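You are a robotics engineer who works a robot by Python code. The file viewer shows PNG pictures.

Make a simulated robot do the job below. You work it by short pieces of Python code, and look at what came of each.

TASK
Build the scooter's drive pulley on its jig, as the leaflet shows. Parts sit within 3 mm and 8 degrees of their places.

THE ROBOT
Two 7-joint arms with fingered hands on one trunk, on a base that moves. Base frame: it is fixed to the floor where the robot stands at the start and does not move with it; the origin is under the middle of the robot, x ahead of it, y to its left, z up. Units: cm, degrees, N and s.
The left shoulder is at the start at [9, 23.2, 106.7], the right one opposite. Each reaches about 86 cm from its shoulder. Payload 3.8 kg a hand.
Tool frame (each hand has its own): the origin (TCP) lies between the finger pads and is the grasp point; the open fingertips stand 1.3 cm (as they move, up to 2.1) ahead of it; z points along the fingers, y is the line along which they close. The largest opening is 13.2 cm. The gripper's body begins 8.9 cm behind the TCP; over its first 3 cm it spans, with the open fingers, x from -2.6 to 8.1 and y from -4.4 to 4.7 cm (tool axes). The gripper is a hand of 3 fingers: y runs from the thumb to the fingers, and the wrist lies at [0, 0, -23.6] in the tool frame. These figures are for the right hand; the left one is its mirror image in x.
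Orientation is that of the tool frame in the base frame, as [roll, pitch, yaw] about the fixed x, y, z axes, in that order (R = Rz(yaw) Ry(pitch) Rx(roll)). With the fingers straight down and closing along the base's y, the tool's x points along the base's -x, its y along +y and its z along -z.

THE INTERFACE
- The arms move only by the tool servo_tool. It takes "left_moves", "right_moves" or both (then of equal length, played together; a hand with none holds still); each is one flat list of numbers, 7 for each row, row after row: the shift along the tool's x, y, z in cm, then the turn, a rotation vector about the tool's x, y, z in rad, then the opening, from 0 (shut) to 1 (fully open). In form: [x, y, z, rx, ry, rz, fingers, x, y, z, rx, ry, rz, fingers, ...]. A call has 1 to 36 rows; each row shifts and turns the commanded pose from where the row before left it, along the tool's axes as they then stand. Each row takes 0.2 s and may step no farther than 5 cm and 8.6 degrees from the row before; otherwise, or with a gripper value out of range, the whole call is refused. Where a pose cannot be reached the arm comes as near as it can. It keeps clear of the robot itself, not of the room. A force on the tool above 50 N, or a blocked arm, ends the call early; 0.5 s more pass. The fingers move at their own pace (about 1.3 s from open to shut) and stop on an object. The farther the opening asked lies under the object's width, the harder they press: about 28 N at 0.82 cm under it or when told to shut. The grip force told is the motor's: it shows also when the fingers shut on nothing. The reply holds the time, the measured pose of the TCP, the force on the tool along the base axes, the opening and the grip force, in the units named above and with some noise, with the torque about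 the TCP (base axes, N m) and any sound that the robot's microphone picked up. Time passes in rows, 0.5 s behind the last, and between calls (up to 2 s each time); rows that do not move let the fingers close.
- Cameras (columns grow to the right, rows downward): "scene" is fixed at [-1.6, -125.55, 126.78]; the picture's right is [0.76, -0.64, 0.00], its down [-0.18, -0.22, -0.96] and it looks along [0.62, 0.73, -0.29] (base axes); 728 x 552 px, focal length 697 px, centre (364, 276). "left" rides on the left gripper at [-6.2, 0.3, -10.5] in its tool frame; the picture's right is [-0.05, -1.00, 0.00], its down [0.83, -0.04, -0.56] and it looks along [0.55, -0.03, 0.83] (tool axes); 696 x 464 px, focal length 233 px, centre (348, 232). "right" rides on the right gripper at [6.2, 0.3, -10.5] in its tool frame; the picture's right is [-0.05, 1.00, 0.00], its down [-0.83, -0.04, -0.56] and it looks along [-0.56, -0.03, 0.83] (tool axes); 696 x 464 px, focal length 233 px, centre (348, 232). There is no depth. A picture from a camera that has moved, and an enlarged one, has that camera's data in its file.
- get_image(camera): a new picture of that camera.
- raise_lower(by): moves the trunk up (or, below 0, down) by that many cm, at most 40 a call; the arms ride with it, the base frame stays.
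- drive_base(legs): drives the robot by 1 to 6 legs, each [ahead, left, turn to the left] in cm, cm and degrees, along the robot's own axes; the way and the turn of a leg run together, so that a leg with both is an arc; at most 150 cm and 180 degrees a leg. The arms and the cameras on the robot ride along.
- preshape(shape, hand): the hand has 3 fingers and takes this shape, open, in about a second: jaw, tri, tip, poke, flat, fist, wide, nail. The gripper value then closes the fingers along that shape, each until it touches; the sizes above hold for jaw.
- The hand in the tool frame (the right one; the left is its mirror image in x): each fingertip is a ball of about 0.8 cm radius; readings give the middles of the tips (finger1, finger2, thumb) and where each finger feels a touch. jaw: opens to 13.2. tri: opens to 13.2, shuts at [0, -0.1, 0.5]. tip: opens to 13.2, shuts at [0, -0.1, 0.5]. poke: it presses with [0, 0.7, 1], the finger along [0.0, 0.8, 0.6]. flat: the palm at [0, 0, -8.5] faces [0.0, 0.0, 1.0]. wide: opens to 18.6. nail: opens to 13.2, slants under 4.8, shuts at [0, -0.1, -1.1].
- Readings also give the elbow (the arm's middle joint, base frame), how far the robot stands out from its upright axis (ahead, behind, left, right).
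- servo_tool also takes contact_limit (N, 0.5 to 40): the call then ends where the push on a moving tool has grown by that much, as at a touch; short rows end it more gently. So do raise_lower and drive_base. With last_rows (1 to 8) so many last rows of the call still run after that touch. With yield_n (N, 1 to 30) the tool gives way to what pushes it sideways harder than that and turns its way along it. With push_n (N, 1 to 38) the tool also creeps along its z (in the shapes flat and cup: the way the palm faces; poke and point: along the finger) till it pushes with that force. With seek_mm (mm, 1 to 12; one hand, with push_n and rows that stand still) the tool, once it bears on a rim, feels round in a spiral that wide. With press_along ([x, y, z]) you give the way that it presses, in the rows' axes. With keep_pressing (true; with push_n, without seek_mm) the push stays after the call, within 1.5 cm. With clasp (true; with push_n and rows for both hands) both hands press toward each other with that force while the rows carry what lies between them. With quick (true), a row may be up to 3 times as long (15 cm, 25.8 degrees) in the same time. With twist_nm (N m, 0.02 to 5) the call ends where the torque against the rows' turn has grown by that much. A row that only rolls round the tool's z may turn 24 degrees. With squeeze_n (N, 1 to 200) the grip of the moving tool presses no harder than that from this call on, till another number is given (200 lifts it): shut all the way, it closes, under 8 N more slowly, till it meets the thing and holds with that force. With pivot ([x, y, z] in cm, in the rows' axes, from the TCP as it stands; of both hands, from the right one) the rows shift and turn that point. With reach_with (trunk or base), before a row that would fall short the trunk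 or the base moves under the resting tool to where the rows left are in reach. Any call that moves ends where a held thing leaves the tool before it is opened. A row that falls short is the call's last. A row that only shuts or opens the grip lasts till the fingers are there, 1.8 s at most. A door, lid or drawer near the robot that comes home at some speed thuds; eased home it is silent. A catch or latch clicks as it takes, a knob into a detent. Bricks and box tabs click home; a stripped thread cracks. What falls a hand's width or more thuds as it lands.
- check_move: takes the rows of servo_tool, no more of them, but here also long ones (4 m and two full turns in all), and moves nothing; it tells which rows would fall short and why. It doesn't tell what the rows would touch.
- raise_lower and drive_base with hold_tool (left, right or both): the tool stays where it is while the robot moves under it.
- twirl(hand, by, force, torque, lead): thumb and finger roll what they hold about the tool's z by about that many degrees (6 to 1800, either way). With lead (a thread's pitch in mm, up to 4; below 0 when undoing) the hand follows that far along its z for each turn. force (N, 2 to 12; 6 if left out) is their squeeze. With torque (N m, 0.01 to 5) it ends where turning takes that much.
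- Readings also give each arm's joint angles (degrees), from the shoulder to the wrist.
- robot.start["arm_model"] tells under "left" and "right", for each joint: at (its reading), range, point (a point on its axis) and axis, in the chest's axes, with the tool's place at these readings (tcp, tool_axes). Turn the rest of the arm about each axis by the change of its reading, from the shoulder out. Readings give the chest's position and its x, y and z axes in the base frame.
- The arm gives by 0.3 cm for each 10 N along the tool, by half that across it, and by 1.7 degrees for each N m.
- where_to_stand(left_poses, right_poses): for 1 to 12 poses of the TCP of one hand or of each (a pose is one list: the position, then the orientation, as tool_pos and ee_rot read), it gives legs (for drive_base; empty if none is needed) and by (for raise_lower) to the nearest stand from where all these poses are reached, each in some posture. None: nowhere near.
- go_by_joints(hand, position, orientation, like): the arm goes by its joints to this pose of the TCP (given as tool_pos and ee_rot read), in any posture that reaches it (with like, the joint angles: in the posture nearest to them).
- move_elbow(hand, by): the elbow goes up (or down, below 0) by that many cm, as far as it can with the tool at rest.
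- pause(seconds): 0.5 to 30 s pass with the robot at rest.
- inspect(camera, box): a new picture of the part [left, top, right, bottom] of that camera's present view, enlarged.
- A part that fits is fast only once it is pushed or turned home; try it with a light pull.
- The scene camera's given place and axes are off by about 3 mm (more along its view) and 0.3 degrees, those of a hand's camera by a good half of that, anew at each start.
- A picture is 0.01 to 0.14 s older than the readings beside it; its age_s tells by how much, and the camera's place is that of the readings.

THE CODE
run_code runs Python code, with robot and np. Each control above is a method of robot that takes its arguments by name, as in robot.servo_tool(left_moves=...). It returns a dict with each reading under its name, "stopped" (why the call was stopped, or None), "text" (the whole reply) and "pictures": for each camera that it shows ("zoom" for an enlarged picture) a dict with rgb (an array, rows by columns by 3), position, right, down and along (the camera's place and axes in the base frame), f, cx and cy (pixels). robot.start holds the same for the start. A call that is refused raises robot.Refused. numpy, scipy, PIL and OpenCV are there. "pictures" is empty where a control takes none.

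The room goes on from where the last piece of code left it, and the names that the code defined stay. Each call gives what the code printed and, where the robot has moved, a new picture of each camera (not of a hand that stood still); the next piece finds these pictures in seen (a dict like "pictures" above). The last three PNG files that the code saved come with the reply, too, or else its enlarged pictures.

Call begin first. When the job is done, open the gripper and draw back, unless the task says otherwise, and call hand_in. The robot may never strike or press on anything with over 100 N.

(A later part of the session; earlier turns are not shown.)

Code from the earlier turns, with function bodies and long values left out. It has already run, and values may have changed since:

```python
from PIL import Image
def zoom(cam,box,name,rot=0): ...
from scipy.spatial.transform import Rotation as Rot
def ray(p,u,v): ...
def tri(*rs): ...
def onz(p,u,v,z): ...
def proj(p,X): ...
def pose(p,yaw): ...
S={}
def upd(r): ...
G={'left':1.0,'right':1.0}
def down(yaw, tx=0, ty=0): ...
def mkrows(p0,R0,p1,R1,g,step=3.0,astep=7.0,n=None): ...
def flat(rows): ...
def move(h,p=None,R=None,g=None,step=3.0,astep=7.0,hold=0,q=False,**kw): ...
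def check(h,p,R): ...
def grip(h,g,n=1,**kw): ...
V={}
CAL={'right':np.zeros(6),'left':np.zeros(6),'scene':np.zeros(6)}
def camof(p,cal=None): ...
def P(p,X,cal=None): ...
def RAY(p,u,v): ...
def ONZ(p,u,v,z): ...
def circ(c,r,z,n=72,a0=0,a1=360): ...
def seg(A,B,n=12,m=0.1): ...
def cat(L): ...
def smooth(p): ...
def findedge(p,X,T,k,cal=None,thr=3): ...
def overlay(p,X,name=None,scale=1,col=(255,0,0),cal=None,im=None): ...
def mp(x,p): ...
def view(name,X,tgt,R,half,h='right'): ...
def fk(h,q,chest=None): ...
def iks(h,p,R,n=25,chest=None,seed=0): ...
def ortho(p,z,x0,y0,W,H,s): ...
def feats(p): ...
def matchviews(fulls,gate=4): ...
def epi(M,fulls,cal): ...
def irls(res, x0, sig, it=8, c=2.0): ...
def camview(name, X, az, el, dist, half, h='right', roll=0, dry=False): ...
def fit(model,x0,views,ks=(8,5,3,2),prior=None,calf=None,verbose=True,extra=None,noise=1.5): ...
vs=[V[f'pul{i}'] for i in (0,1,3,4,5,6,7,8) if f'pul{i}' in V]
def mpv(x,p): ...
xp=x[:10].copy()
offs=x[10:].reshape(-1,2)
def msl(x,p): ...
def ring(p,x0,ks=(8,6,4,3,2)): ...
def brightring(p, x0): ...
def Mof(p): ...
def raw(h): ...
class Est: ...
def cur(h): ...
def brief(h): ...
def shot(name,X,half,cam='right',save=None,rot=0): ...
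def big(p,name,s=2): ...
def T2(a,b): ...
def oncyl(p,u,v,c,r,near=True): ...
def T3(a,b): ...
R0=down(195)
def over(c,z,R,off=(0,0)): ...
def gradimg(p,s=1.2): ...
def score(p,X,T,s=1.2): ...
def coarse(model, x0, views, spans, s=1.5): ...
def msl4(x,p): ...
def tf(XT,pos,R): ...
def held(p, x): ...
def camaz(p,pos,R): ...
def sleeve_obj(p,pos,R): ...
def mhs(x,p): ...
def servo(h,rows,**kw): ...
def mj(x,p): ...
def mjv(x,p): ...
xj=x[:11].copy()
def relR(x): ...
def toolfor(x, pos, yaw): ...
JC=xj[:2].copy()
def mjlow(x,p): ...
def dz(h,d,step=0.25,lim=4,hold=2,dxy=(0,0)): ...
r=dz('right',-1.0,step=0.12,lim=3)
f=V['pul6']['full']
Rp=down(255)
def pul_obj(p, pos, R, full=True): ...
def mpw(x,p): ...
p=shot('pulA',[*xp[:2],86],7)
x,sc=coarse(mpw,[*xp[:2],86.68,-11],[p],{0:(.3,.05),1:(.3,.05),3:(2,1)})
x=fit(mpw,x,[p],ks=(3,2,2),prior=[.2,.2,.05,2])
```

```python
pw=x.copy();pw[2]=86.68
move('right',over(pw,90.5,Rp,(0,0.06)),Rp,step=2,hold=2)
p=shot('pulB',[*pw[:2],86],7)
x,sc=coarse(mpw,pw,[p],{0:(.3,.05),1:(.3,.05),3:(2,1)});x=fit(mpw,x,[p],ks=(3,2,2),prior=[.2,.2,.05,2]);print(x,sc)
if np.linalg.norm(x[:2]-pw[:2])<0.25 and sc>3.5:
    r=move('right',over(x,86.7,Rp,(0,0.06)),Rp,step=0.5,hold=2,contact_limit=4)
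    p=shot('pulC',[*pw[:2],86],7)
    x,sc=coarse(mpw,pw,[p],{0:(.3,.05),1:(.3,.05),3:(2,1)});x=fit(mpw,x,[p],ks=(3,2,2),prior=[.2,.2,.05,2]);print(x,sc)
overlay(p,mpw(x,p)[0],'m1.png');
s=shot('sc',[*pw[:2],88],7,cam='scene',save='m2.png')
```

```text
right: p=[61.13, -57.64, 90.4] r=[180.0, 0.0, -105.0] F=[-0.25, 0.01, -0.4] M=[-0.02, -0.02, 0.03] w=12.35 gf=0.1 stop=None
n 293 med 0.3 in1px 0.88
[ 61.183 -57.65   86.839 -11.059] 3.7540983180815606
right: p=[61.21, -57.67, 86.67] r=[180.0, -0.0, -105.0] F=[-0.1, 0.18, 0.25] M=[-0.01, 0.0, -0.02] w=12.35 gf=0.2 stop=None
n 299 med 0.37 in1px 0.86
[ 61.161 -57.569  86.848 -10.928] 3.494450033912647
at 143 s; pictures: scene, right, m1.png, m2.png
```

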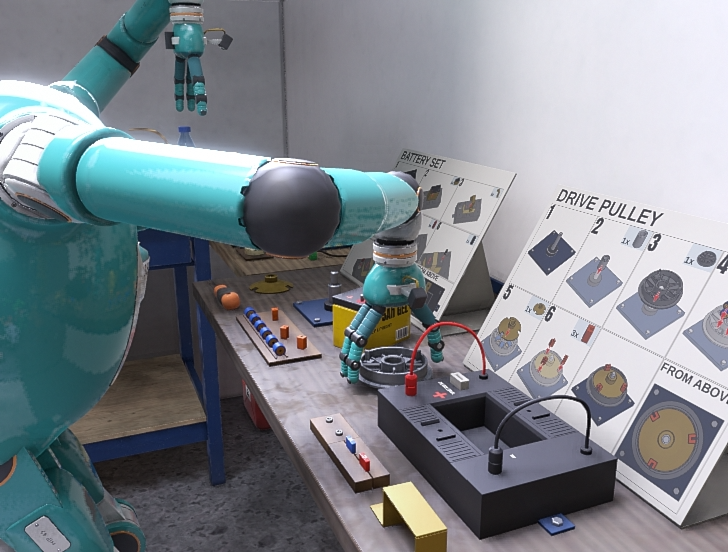

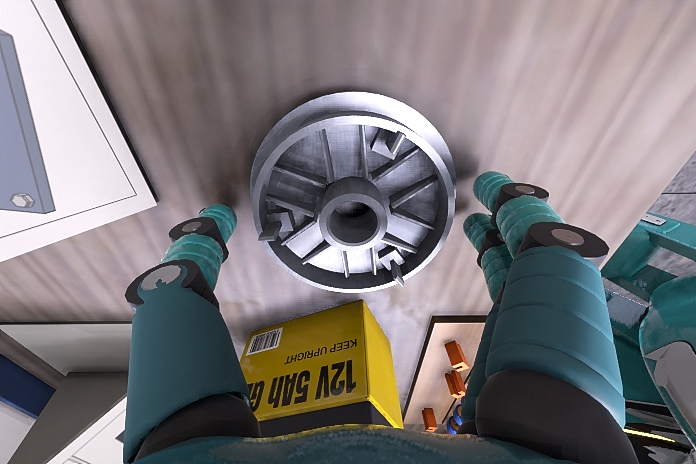

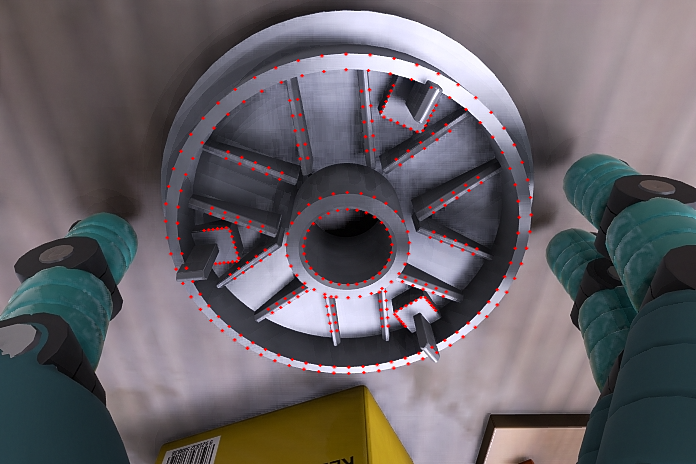

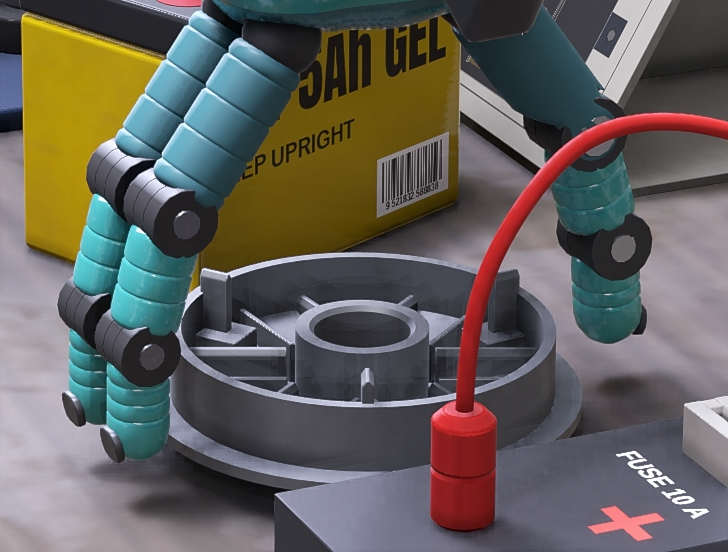

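```python
for p,o in zip(vs,offs): p['position']=p['position']+np.r_[o,0]
offs=offs*0
vall=vs+[V['pulA'],V['pulB'],V['pulC']];n=len(vall);idx={id(q):i for i,q in enumerate(vall)}
def pul_geo(g,p,pos,R):
    z=[0,0];L=[circ(z,g[0],-g[1],30),circ(z,g[2],0,30),circ(z,g[3],g[5],60),circ(z,g[4],g[5],60)]
    for k in range(3):
        Rk=Rot.from_euler('z',120*k,degrees=True)
        for A_,B_ in[([g[6],-g[7],g[8]],[g[6],g[7],g[8]]),([g[6],g[7],g[8]],[4.2,g[7],g[8]]),([g[6],-g[7],g[8]],[4.2,-g[7],g[8]])]: L.append(seg(Rk.apply(A_),Rk.apply(B_),6))
    return tf(cat(L),pos,R)
def mall(x,p):
    i=idx[id(p)];return pul_geo(x[4:13],p,x[:3]+x[16+3*i:19+3*i],Rot.from_euler('z',x[3],degrees=True))
x0=np.r_[61.13,-57.64,86.7,-10.9, 1.234,0.05,1.72,4.633,4.941,0.09,3.45,.6,-.95, CAL['right'][:3],np.zeros(3*n)]
for i,p in enumerate(vall):
    y,sc=coarse(mpw,[61.13,-57.64,86.7,-10.9],[p],{0:(.2,.04),1:(.2,.04),2:(.2,.1)});x0[16+3*i:19+3*i]=y[:3]-x0[:3]
def fit2(model,xinit,xprior,views,ks,prior,calf=None,noise=1.5):
    x=np.array(xinit,float);x0=np.array(xprior,float);sig=np.array(prior,float)
    for k in ks:
        Ee=[findedge(p,*model(x,p),k,None if calf is None else calf(x,p)) for p in views]
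        def res(x):
            return np.concatenate([(((P(p,model(x,p)[0],None if calf is None else calf(x,p))-e)*nn).sum(1))[ok] for p,(e,nn,ok) in zip(views,Ee)])
        for it in range(2):
            r=res(x);w=1/np.sqrt(1+(r/max(0.6,k/3))**2)/noise
            J_=np.array([(res(x+np.eye(len(x))[i]*1e-4)-r)/1e-4 for i in range(len(x))]).T
            A=np.vstack([J_*w[:,None],np.diag(1/sig)]);b=np.r_[r*w,(x-x0)/sig]
            x=x-np.linalg.lstsq(A,b,rcond=None)[0]
    rr=res(x);print('n',len(rr),'med',round(float(np.median(abs(rr))),2),'in1px',round(float((abs(rr)<1).mean()),2))
    return x,np.sqrt(np.diag(np.linalg.inv(A.T@A)))
xpr=x0.copy();xpr[16:]=0;xpr[13:16]=[-0.14,0,0.1]
import time;t0=time.time()
x,sd=fit2(mall,x0,xpr,vall,(3,2,2),[1,1,1,3]+[.3]*9+[.05,.17,.17]+[.07]*(3*n),calf=lambda x,p:np.r_[x[13:16],CAL['right'][3:]])
print(x[:16]);print(sd[:16]);print(x[16:].reshape(-1,3));print(time.time()-t0)
xall=x.copy()
```

```text
n 2462 med 0.02 in1px 0.98
[ 61.116 -57.633  87.054 -11.012   1.222   0.12    1.698   4.587   4.893  -0.003   3.41    0.58   -1.029  -0.126   0.001   0.279]
[0.026 0.026 0.115 0.04  0.005 0.012 0.007 0.017 0.019 0.01  0.013 0.003 0.012 0.023 0.064 0.109]
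[[ 0.036 -0.078  0.056]
 [-0.064 -0.005  0.022]
 [ 0.022 -0.066 -0.06 ]
 [-0.037  0.022 -0.014]
 [-0.02  -0.016 -0.042]
 [ 0.025  0.003  0.047]
 [ 0.024  0.081  0.025]
 [-0.045  0.031 -0.045]
 [-0.021 -0.006 -0.085]
 [ 0.05  -0.022  0.067]
 [ 0.03   0.055  0.032]]
2.5032076835632324
at 143 s; pictures: none, as the robot has not moved
```

```python
CAL['right'][:3]=xall[13:16]
gp=xall[4:13].copy()
def pul_obj(p,pos,R): return pul_geo(gp,p,pos,R)
pw=xall[:4].copy()
p0,_=cur('right');move('right',[p0[0]-0.03,p0[1]+0.06,86.88],Rp,hold=1)
grip('right',0.8,1)
r=grip('right',0.6,4,squeeze_n=7);print(brief('right'),r['right_fingertips'],r.get('right_touch'))
r=grip('right',0.5,3,squeeze_n=20);print(brief('right'),r['right_fingertips'],r.get('right_touch'))
p0,_=cur('right');move('right',p0+[0,0,1.5],Rp,step=0.5,hold=3)
def mhp(x,p): return pul_obj(p,*held(p,x))
tp,tR=cur('right');p=shot('hp',tp,6.5)
x,sc=coarse(mhp,[0,0.06,-0.17,0,0,266],[p],{0:(.3,.05),1:(.3,.05),5:(2,1)});hp=fit(mhp,x,[p],ks=(6,4,3,2),prior=[.3,.3,.3,3,3,3]);print(hp,sc)
overlay(p,mhp(hp,p)[0],'m1.png');
```

```text
right: p=[61.16, -57.64, 86.9] r=[-180.0, 0.0, -105.0] F=[0.5, 0.2, -0.5] M=[0.02, 0.02, -0.01] w=12.35 gf=0.0 stop=None
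right: p=[61.16, -57.64, 86.9] r=[-180.0, 0.0, -105.0] F=[0.46, -0.29, -0.12] M=[0.02, 0.04, 0.0] w=9.18 gf=7.4 stop=None [[1.25, 5.38, 0.64], [-1.17, 5.4, 0.47], [0.0, -5.62, 0.39]] [[1.02, 4.66, 0.58], [-1.07, 4.81, 0.48], [-0.08, -4.94, 0.34]]
right: p=[61.16, -57.64, 86.9] r=[-180.0, 0.0, -105.0] F=[0.43, -0.36, 0.06] M=[0.0, -0.01, 0.02] w=8.91 gf=20.3 stop=None [[1.19, 5.26, 0.47], [-1.22, 5.32, 0.44], [0.01, -5.41, 0.37]] [[1.05, 4.82, 0.52], [-1.07, 4.78, 0.45], [-0.06, -4.95, 0.44]]
right: p=[61.17, -57.66, 88.38] r=[-180.0, 0.0, -105.0] F=[-0.09, 0.06, -2.7] M=[-0.03, 0.02, -0.01] w=8.85 gf=20.2 stop=None
n 223 med 0.03 in1px 0.97
[ -0.064   0.032  -0.201   0.054  -0.17  266.497] 4.237258363438946
at 149 s; pictures: scene, right, m1.png
```

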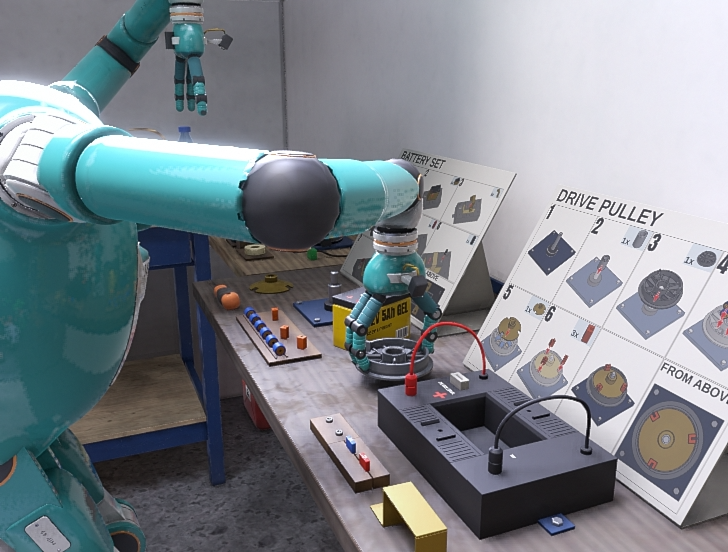

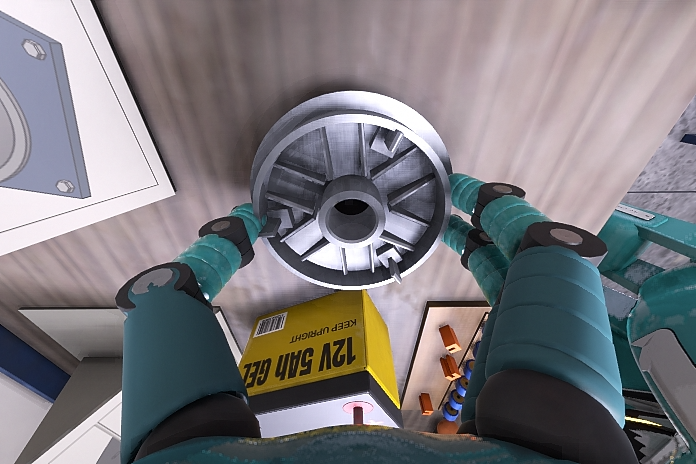

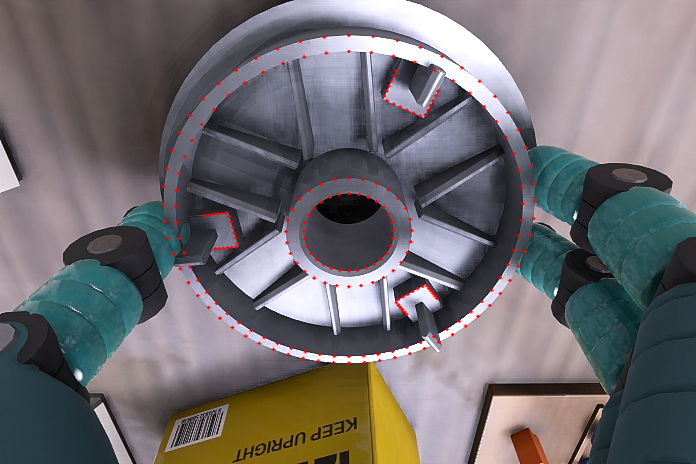

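```python
p0,_=cur('right');move('right',[p0[0],p0[1],102],Rp,step=2.5,q=True)
YP=hp[5]+42.4
t,R2=toolfor(hp,[*JC,102],YP)
print(check('right',t,R2))
move('right',t,R2,step=2,astep=5,hold=2)
t,R2=toolfor(hp,[*JC,96.0],YP);move('right',t,R2,step=1.5,hold=3)
tp,tR=cur('right');p=shot('hp',tp,6.5);hp=fit(mhp,hp,[p],ks=(6,4,3,2),prior=[.3,.3,.3,3,3,3]);print(hp)
p=shot('jg5',[*JC,85],9)
def mjbase(x,p):
    X,T=mj(np.r_[x[:2],xj[2:]],p);return X[88:],T[88:]
overlay(p,mjbase(JC,p)[0],'m1.png')
s=shot('sc',[*JC,92],5,cam='scene',save='m2.png')
```

```text
every row is in reach
right fingertips at the last pose, as now bent (base frame): [[69.3, -33.9, 101.1], [67.8, -32.0, 101.1], [76.9, -26.3, 101.2]]
right: p=[72.78, -29.59, 101.65] r=[180.0, -0.1, -51.1] F=[-0.09, 0.12, -3.08] M=[0.01, -0.02, 0.01] w=8.84 gf=19.9 stop=None
right: p=[72.55, -29.53, 95.73] r=[179.9, -0.2, -51.1] F=[-0.12, -0.08, -2.79] M=[-0.03, 0.0, -0.01] w=8.84 gf=20.0 stop=None
n 218 med 0.04 in1px 0.97
[ -0.074   0.029  -0.183   0.088  -0.258 266.406]
at 156 s; pictures: scene, right, m1.png, m2.png
```

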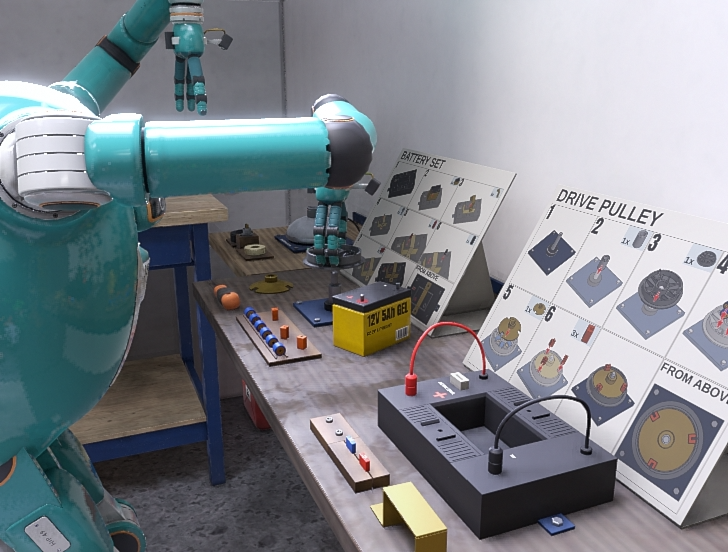

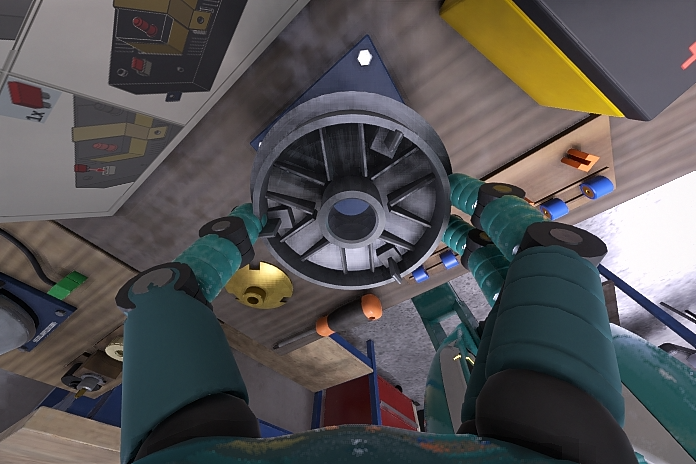

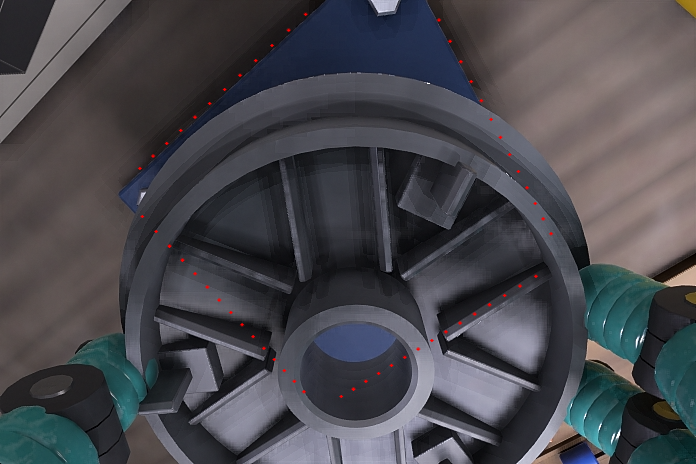

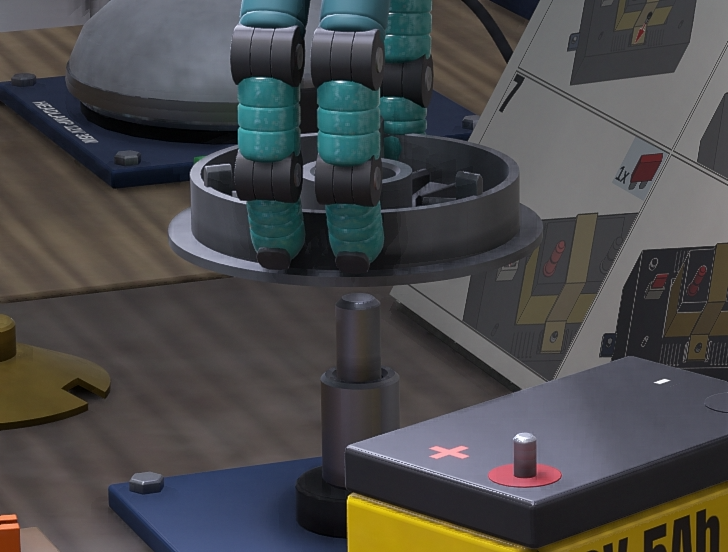

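```python
t,R2=toolfor(hp,[*JC,92.9],YP);r=move('right',t,R2,step=0.5,hold=3,contact_limit=3)
tp,tR=cur('right');q=shot('hp',tp,6.5);hp=fit(mhp,hp,[q],ks=(4,3,2),prior=[.3,.3,.3,3,3,3]);print(hp)
p=shot('bore',tp,2)
def mtip(x,p):
    a=np.degrees(np.arctan2(*(camof(p)[0][:2]-x[:2])[::-1]))
    return cat([circ(x,.42,x[2],24,a+60,a+300),circ(x,.65,x[2]-.27,24,a+70,a+290)])
c,sc=coarse(mtip,[*JC,91.5],[p],{0:(.4,.02),1:(.4,.02)});print(c,sc)
pos,Ro=held(p,hp);print(pos,pos+Ro.apply([0,0,-3.25]))
overlay(p,np.vstack([mtip(c,p)[0],mhp(hp,p)[0]]),'m1.png')
s=shot('sc',[*JC,91],5,cam='scene',save='m2.png')
```

```text
right: p=[72.68, -29.48, 92.73] r=[179.9, -0.3, -51.1] F=[-0.09, 0.0, -2.63] M=[0.01, -0.02, 0.02] w=8.84 gf=20.2 stop=None
n 222 med 0.04 in1px 0.95
[ -0.075   0.029  -0.184   0.102  -0.19  266.38 ]
[ 72.352 -29.352  91.5  ] 3.5450868673769484
[ 72.626 -29.434  92.924] [ 72.626 -29.433  89.674]
at 158 s; pictures: scene, right, m1.png, m2.png
```

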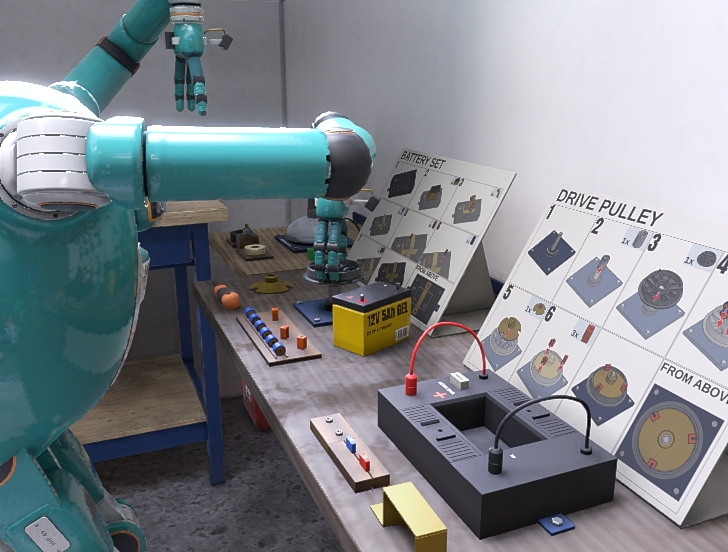

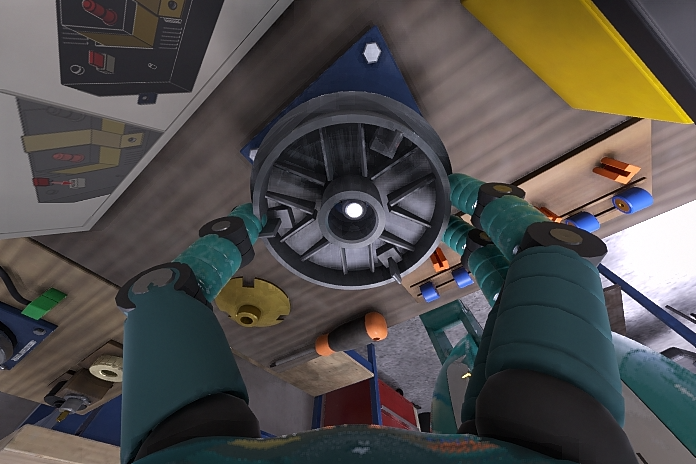

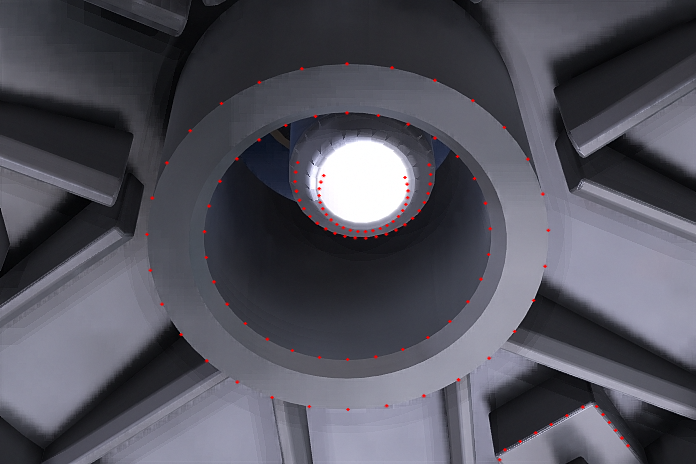

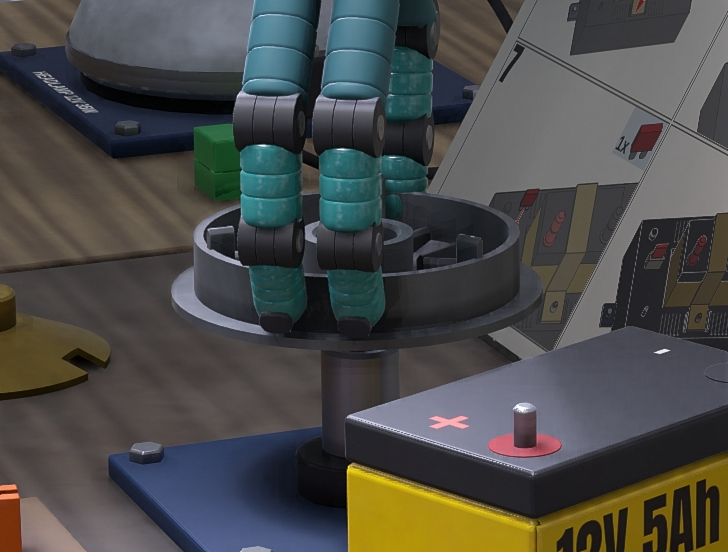

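```python
for z in(91.4,91.5,91.6): print(z,tR.inv().apply(ONZ(p,364,181,z)-pos))
d=tR.apply([0.03,tR.inv().apply(ONZ(p,364,181,91.5)-pos)[1],0]);print(d)
p0,R_=cur('right');move('right',p0+d,R_,hold=3)
tp,tR=cur('right');p=shot('bore',tp,2,save='m1.png')
r=dz('right',-1.1,step=0.12,lim=4)
print(r['text'] if r['stopped'] else '')
tp,tR=cur('right');p=shot('bore',tp,2,save='m2.png')
```

```text
91.4 [-0.167  0.169  1.524]
91.5 [-0.112  0.168  1.424]
91.6 [-0.058  0.168  1.324]
[-0.112 -0.129  0.   ]
right: p=[72.57, -29.59, 92.75] r=[179.9, -0.2, -51.0] F=[0.45, -0.03, -2.56] M=[0.02, 0.03, 0.03] w=8.84 gf=20.4 stop=None
right: p=[72.54, -29.59, 91.64] r=[179.9, -0.1, -51.0] F=[0.13, 0.77, -2.34] M=[0.02, -0.01, -0.02] w=8.8 gf=19.9 stop=None
at 162 s; pictures: scene, right, m1.png, m2.png
```

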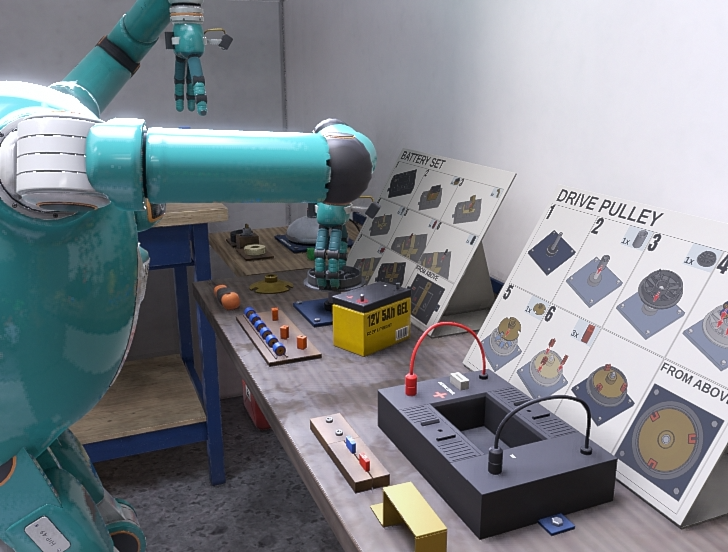

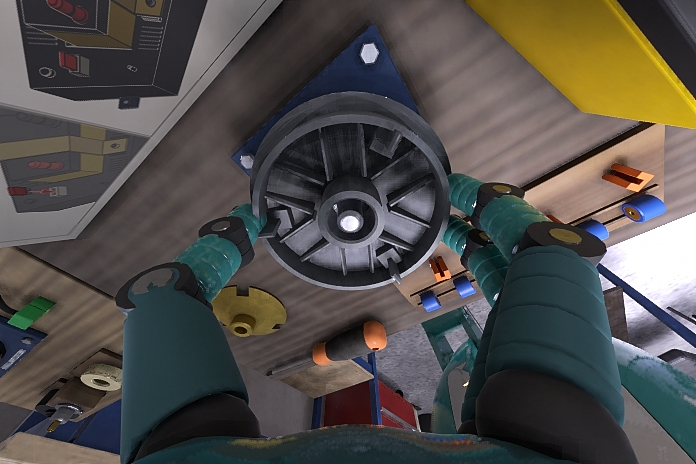

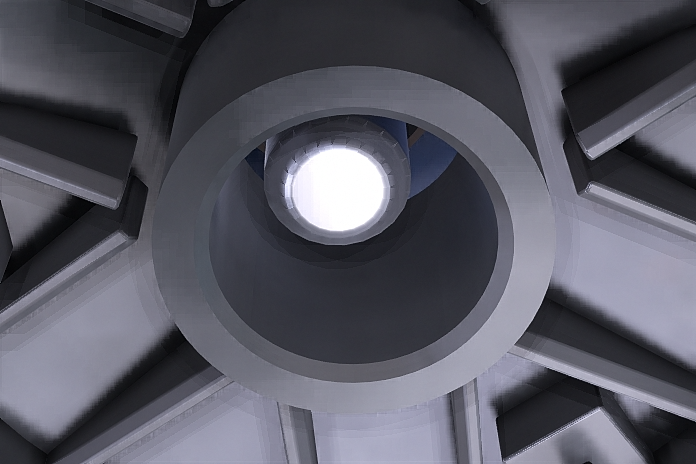

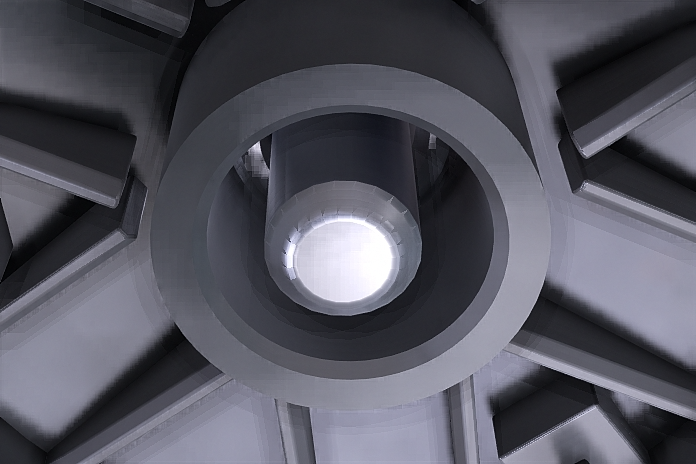

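```python
r=dz('right',-2.2,step=0.3,lim=5)
if not r['stopped']: r=dz('right',-1.2,step=0.1,lim=4)
print(r['text'])
tp,tR=cur('right');p=shot('bore',tp,3,save='m1.png')
s=shot('sc',[*JC,89],5,cam='scene',save='m2.png')
```

```text
right: p=[72.55, -29.59, 89.44] r=[179.9, -0.1, -51.0] F=[-0.05, 0.55, -2.45] M=[-0.01, 0.02, 0.04] w=8.78 gf=20.3 stop=None
right: p=[72.54, -29.61, 88.95] r=[179.9, -0.1, -51.1] F=[0.1, -0.1, -2.1] M=[-0.03, 0.01, 0.03] w=8.78 gf=20.0 stop=stopped in row 11 (right hand): the force on the tool changed by as much as was asked; the commanded pose now lies on the row's line, as far along as the tool got
time: 166.3
left_tool_pos: [62.11, 0.17, 119.98]
left_ee_rot: [179.9, 0.0, 165.0]
left_contact_force: [0.5, 0.9, -0.8]
left_moment: [0.0, 0.02, 0.0]
left_width: 13.21
left_finger_force: 0.0
left_shape: jaw
left_fingertips: [[-1.17, 7.45, 0.51], [1.19, 7.35, 0.52], [0.04, -7.45, 0.37]]
left_joint angles: [114.7, 87.9, -48.1, 119.3, -48.3, 115.2, -18.2]
left_elbow: [58.62, 26.03, 129.28]
right_tool_pos: [72.54, -29.61, 88.95]
right_ee_rot: [179.9, -0.1, -51.1]
right_contact_force: [0.1, -0.1, -2.1]
right_moment: [-0.03, 0.01, 0.03]
right_width: 8.78
right_finger_force: 20.0
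right_shape: tri
right_fingertips: [[1.17, 5.2, 0.54], [-1.22, 5.32, 0.44], [0.01, -5.41, 0.37]]
right_touch: [[0.95, 4.69, 0.48], [-1.13, 4.72, 0.48], [-0.06, -4.9, 0.23]]
right_joint angles: [94.7, 31.9, -70.9, 86.7, -96.2, 90.0, 19.4]
right_elbow: [54.51, -53.45, 113.04]
right joints allow a turn about the tool's z of: [150.0, -190.0]
trunk travel left (down, up): [-45.0, 3.2]
robot x, y, heading: [25.83, -16.55, -15.3]
stands out: [55.8, 28.0, 56.6, 33.8]
chest position: [26.96, -16.97, 115.43]
chest axes: [[0.9301, -0.2565, -0.263], [0.2658, 0.964, 0.0], [0.2536, -0.0699, 0.9648]]
stopped in row 11 (right hand): the force on the tool changed by as much as was asked; the commanded pose now lies on the row's line, as far along as the tool got
at 166 s; pictures: scene, right, m1.png, m2.png
```

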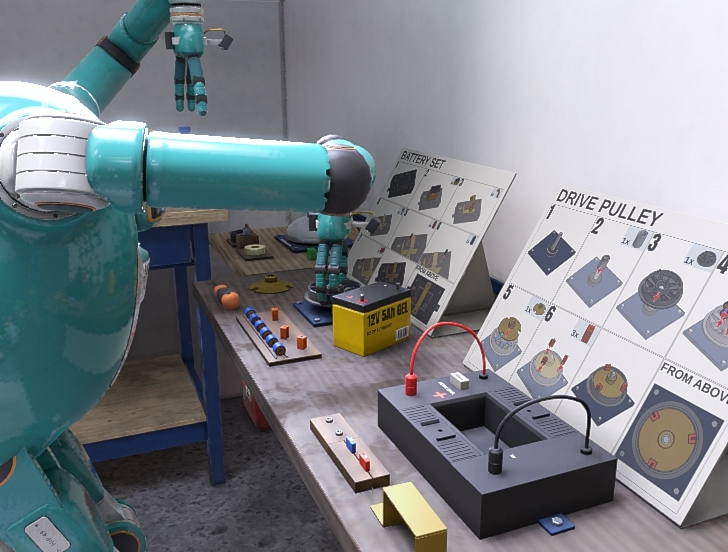

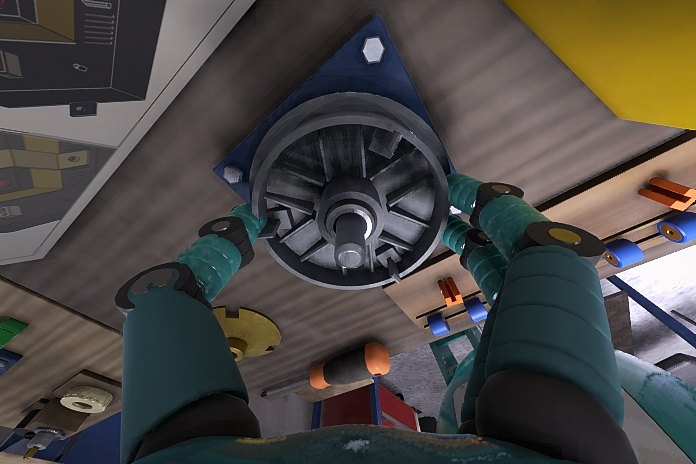

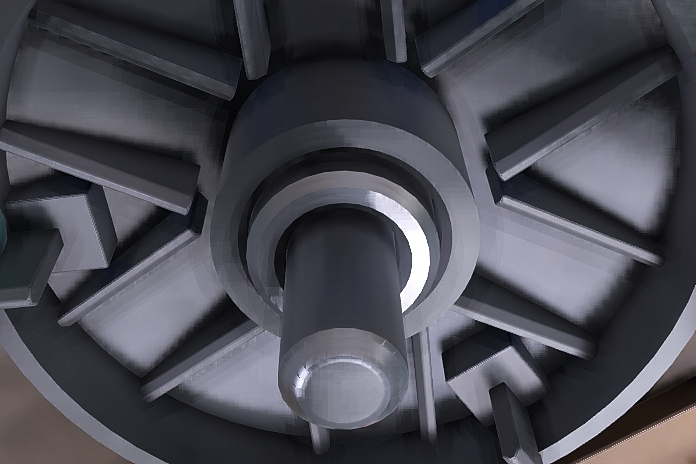

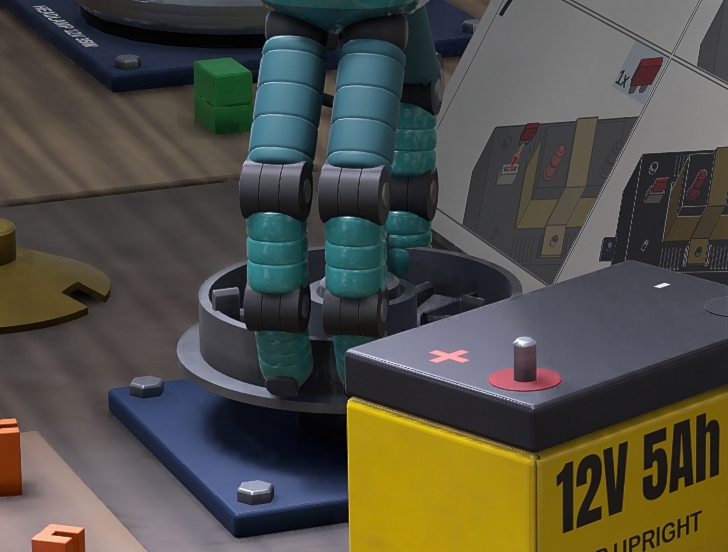

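```python
for i in range(4):
    p0,R_=cur('right');r=move('right',p0+[0,0,-0.1],R_,hold=3)
    if r['right_mean force'][2]>-1.0:break
grip('right',0.88,3)
p0,R_=cur('right');move('right',[p0[0],p0[1],96],R_,step=1.5,hold=3)
p=shot('pj0',[*JC,88],6.5)
x,sc=coarse(mpw,[*JC,88.9,42.4],[p],{0:(.2,.05),1:(.2,.05),2:(.2,.1),3:(2,1)});x=fit(mpw,x,[p],ks=(3,2,2),prior=[.2,.2,.3,2]);print(x,sc)
overlay(p,mpw(x,p)[0],'m1.png')
s=shot('sc',[*JC,89],5,cam='scene',save='m2.png')
```

```text
right: p=[72.56, -29.63, 88.85] r=[179.9, -0.1, -50.9] F=[0.79, 1.72, 0.15] M=[0.0, 0.0, -0.03] w=8.78 gf=20.0 stop=None
right: p=[72.55, -29.58, 95.95] r=[179.9, -0.1, -50.9] F=[0.1, -0.01, 0.0] M=[0.01, 0.01, -0.02] w=11.59 gf=0.1 stop=None
n 212 med 0.02 in1px 0.96
[ 72.616 -29.56   89.119  42.854] 4.171964664119612
at 171 s; pictures: scene, right, m1.png, m2.png
```

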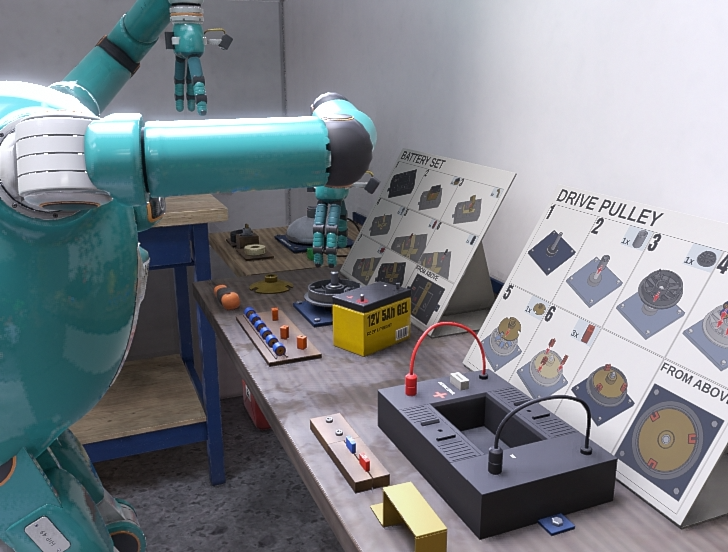

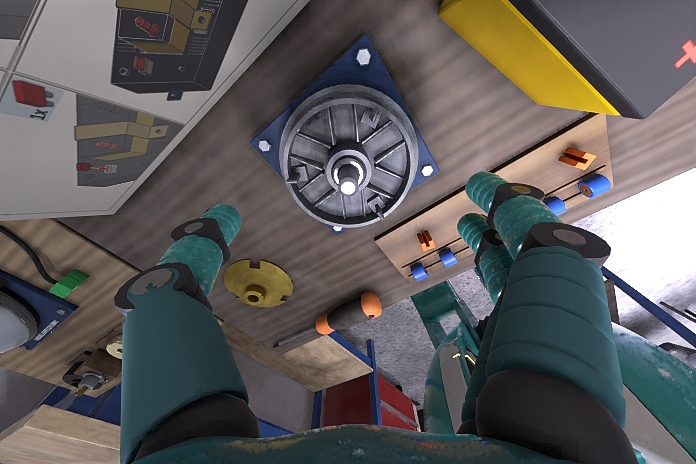

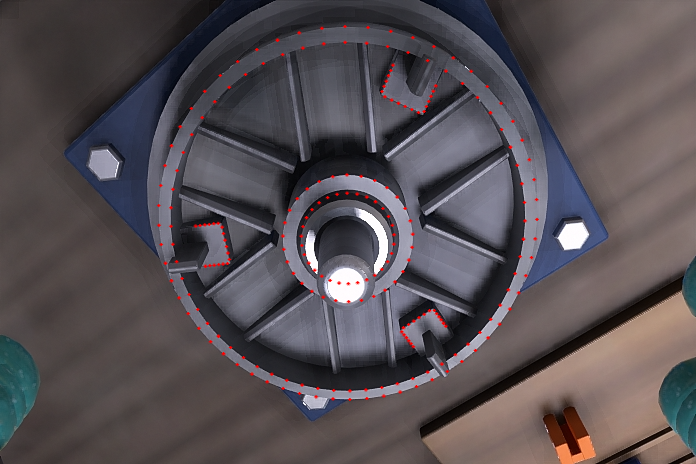

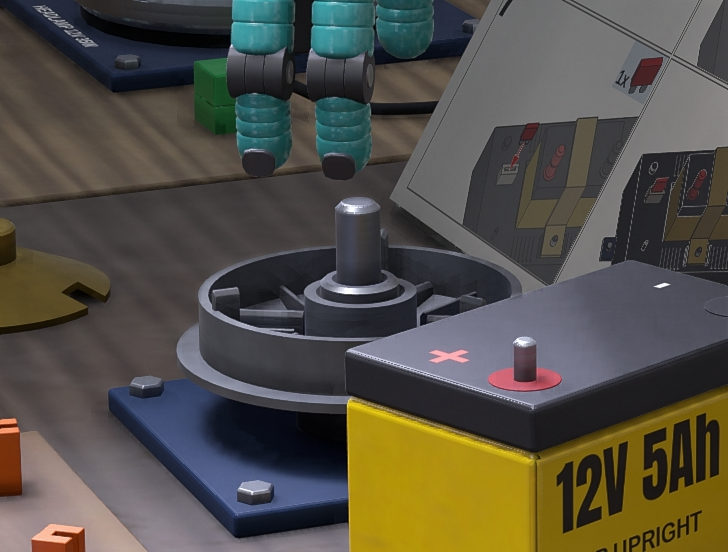

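```python
PJ=np.array([72.58,-29.55,89.07,42.85])
upd(robot.preshape(shape='tip',hand='right'));G['right']=1.0
RY=342.5;Rr=down(RY)
move('right',[66,-30,98],down(325),g=0.19,q=True)
rc0=np.array([58.14,-23.87,85.55]);rd=np.array([np.cos(np.radians(252.4)),np.sin(np.radians(252.4)),0])
def roller_obj(p,pos,R,r=0.9,w=0.72,ch=0.08,vis=True):
    # axis along object y; silhouette lines and rim circles
    o=R.inv().apply(camof(p)[0]-pos);a=np.arctan2(o[2],o[0]);d=np.hypot(o[0],o[2]);b=np.arccos(r/d);L=[]
    for s in(1,-1):
        q=r*np.array([np.cos(a+s*b),0,np.sin(a+s*b)]);L.append(seg(q+[0,-w+ch,0],q+[0,w-ch,0],10))
    for s in(1,-1):
        t=a+np.radians(np.linspace(-70,70,15))
        if s*o[1]>w-0.9: rr,yy=r-ch,s*w
        else: rr,yy=r,s*(w-ch)
        L.append((np.c_[rr*np.cos(t),np.full(15,yy),rr*np.sin(t)],np.c_[-np.sin(t),0*t,np.cos(t)]))
    return tf(cat(L),pos,R)
def bluemask(p):
    im=p['rgb'].astype(int);return (im[...,2]>im[...,0]*1.5+10)&(im[...,2]>im[...,1]*1.25+5)&(im[...,2]>60)
move('right',rc0+rd*0+[0,0,5.5]+Rr.apply([2.2,0,0]),Rr,hold=3)
p=shot('r0',rc0+rd*1.0,3)
def ball(p,c,r=0.8,n=40):
    o,_=camof(p);v=c-o;d=np.linalg.norm(v);v/=d;e1=np.cross(v,[0,0,1.]);e1/=np.linalg.norm(e1);e2=np.cross(v,e1);t=np.linspace(0,2*np.pi,n,endpoint=False)[:,None]
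    rr=r*np.sqrt(1-r*r/d/d);return c-v*r*r/d+rr*(e1*np.cos(t)+e2*np.sin(t))
def tips(p,h='right'): return [p['tp']+p['tR'].apply(t) for t in S[h+'_fingertips']]
X=np.vstack([roller_obj(p,rc0+rd*3.62*i,Rot.from_euler('z',-17.6,degrees=True))[0] for i in range(2)]+[ball(p,c) for c in tips(p)])
overlay(p,X,'m1.png',scale=2);print(S['right_fingertips'])
```

```text
right: p=[60.21, -24.44, 91.12] r=[180.0, -0.0, -17.5] F=[-0.03, -0.12, -0.18] M=[-0.03, -0.01, -0.01] w=2.53 gf=0.1 stop=None
[[1.23, 2.04, 0.42], [-1.2, 1.94, 0.47], [0.08, -2.12, 0.4]]
at 174 s; pictures: scene, right, m1.png
```

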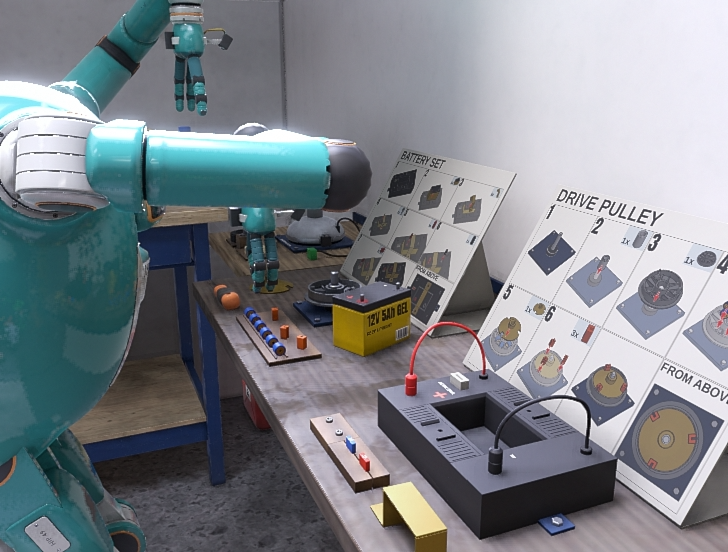

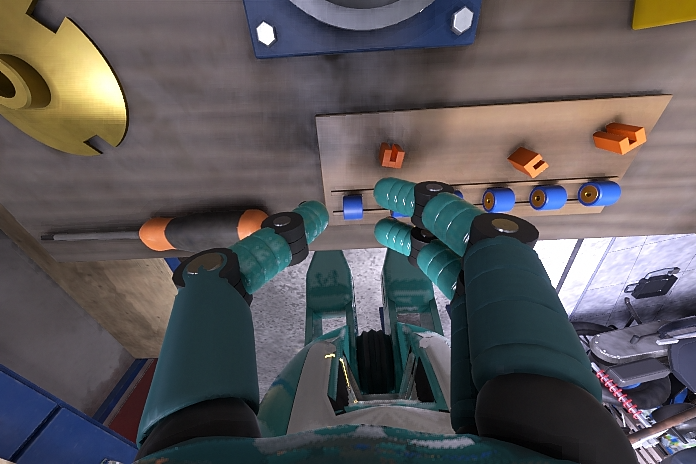

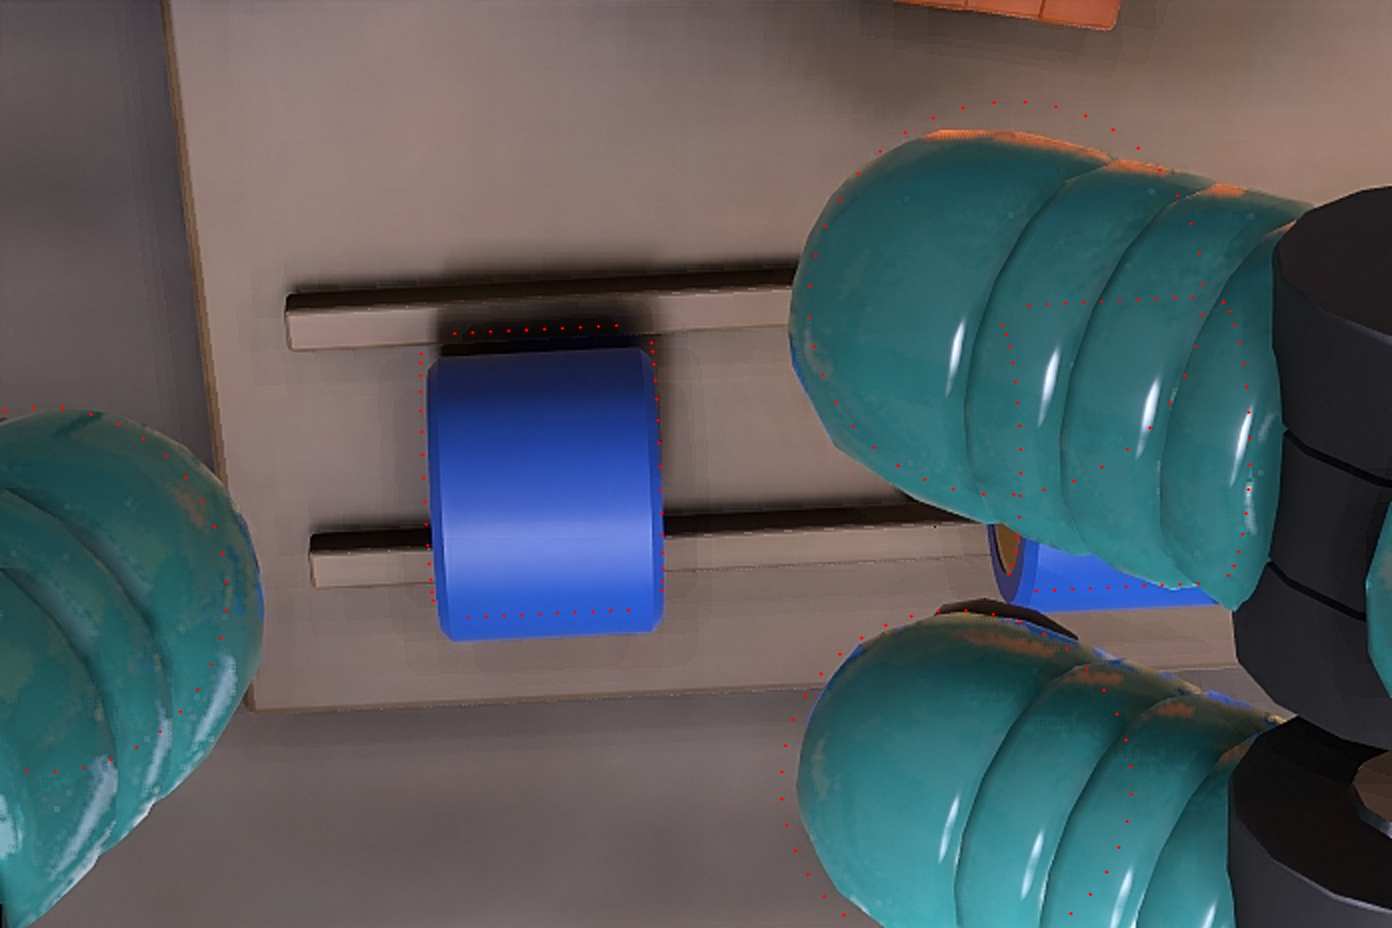

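```python
p2=shot('r0b',rc0+rd*14.5,4)
rv=[V['bd0'],V['bd1'],V['r0'],V['r0b']];vis={id(rv[0]):[0,1,2,3,4],id(rv[1]):range(6),id(rv[2]):[0],id(rv[3]):[3,4,5]}
oi={id(rv[0]):0,id(rv[1]):1,id(rv[2]):2,id(rv[3]):2}
def rpos(x,i):
    d=np.array([np.cos(np.radians(x[3]+270)),np.sin(np.radians(x[3]+270)),0]);return x[:3]+d*x[7+i]*(i>0)
def mrs(x,p):
    o=x[13+3*oi[id(p)]:16+3*oi[id(p)]]
    return cat([roller_obj(p,rpos(x,i)+o,Rot.from_euler('z',x[3],degrees=True),x[4],x[5],x[6]) for i in vis[id(p)]])
x0=np.r_[58.02,-23.86,85.55,-17.6,0.9,0.70,0.08,3.6*np.arange(6),np.zeros(9)]
x,sd=fit2(mrs,x0,x0,rv,(10,8,6,4,3,2,2),[.3,.3,.3,1,.1,.1,.03]+[.2]*6+[.07]*9);print(x[:13],sd[:7]);print(x[13:].reshape(-1,3))
ims=[overlay(p,mrs(x,p)[0]) for p in rv];Image.fromarray(np.vstack([np.hstack(ims[:2]),np.hstack(ims[2:])])).save('m1.png')
xr=x.copy()
```

```text
n 657 med 0.38 in1px 0.89
[ 58.049 -23.888  85.611 -17.592   0.895   0.708   0.042  -0.      3.613   7.232  10.857  14.466  18.022] [0.043 0.054 0.088 0.03  0.005 0.004 0.011]
[[ 0.045 -0.012  0.016]
 [-0.004 -0.031  0.031]
 [-0.04   0.041 -0.044]]
at 174 s; pictures: m1.png
```

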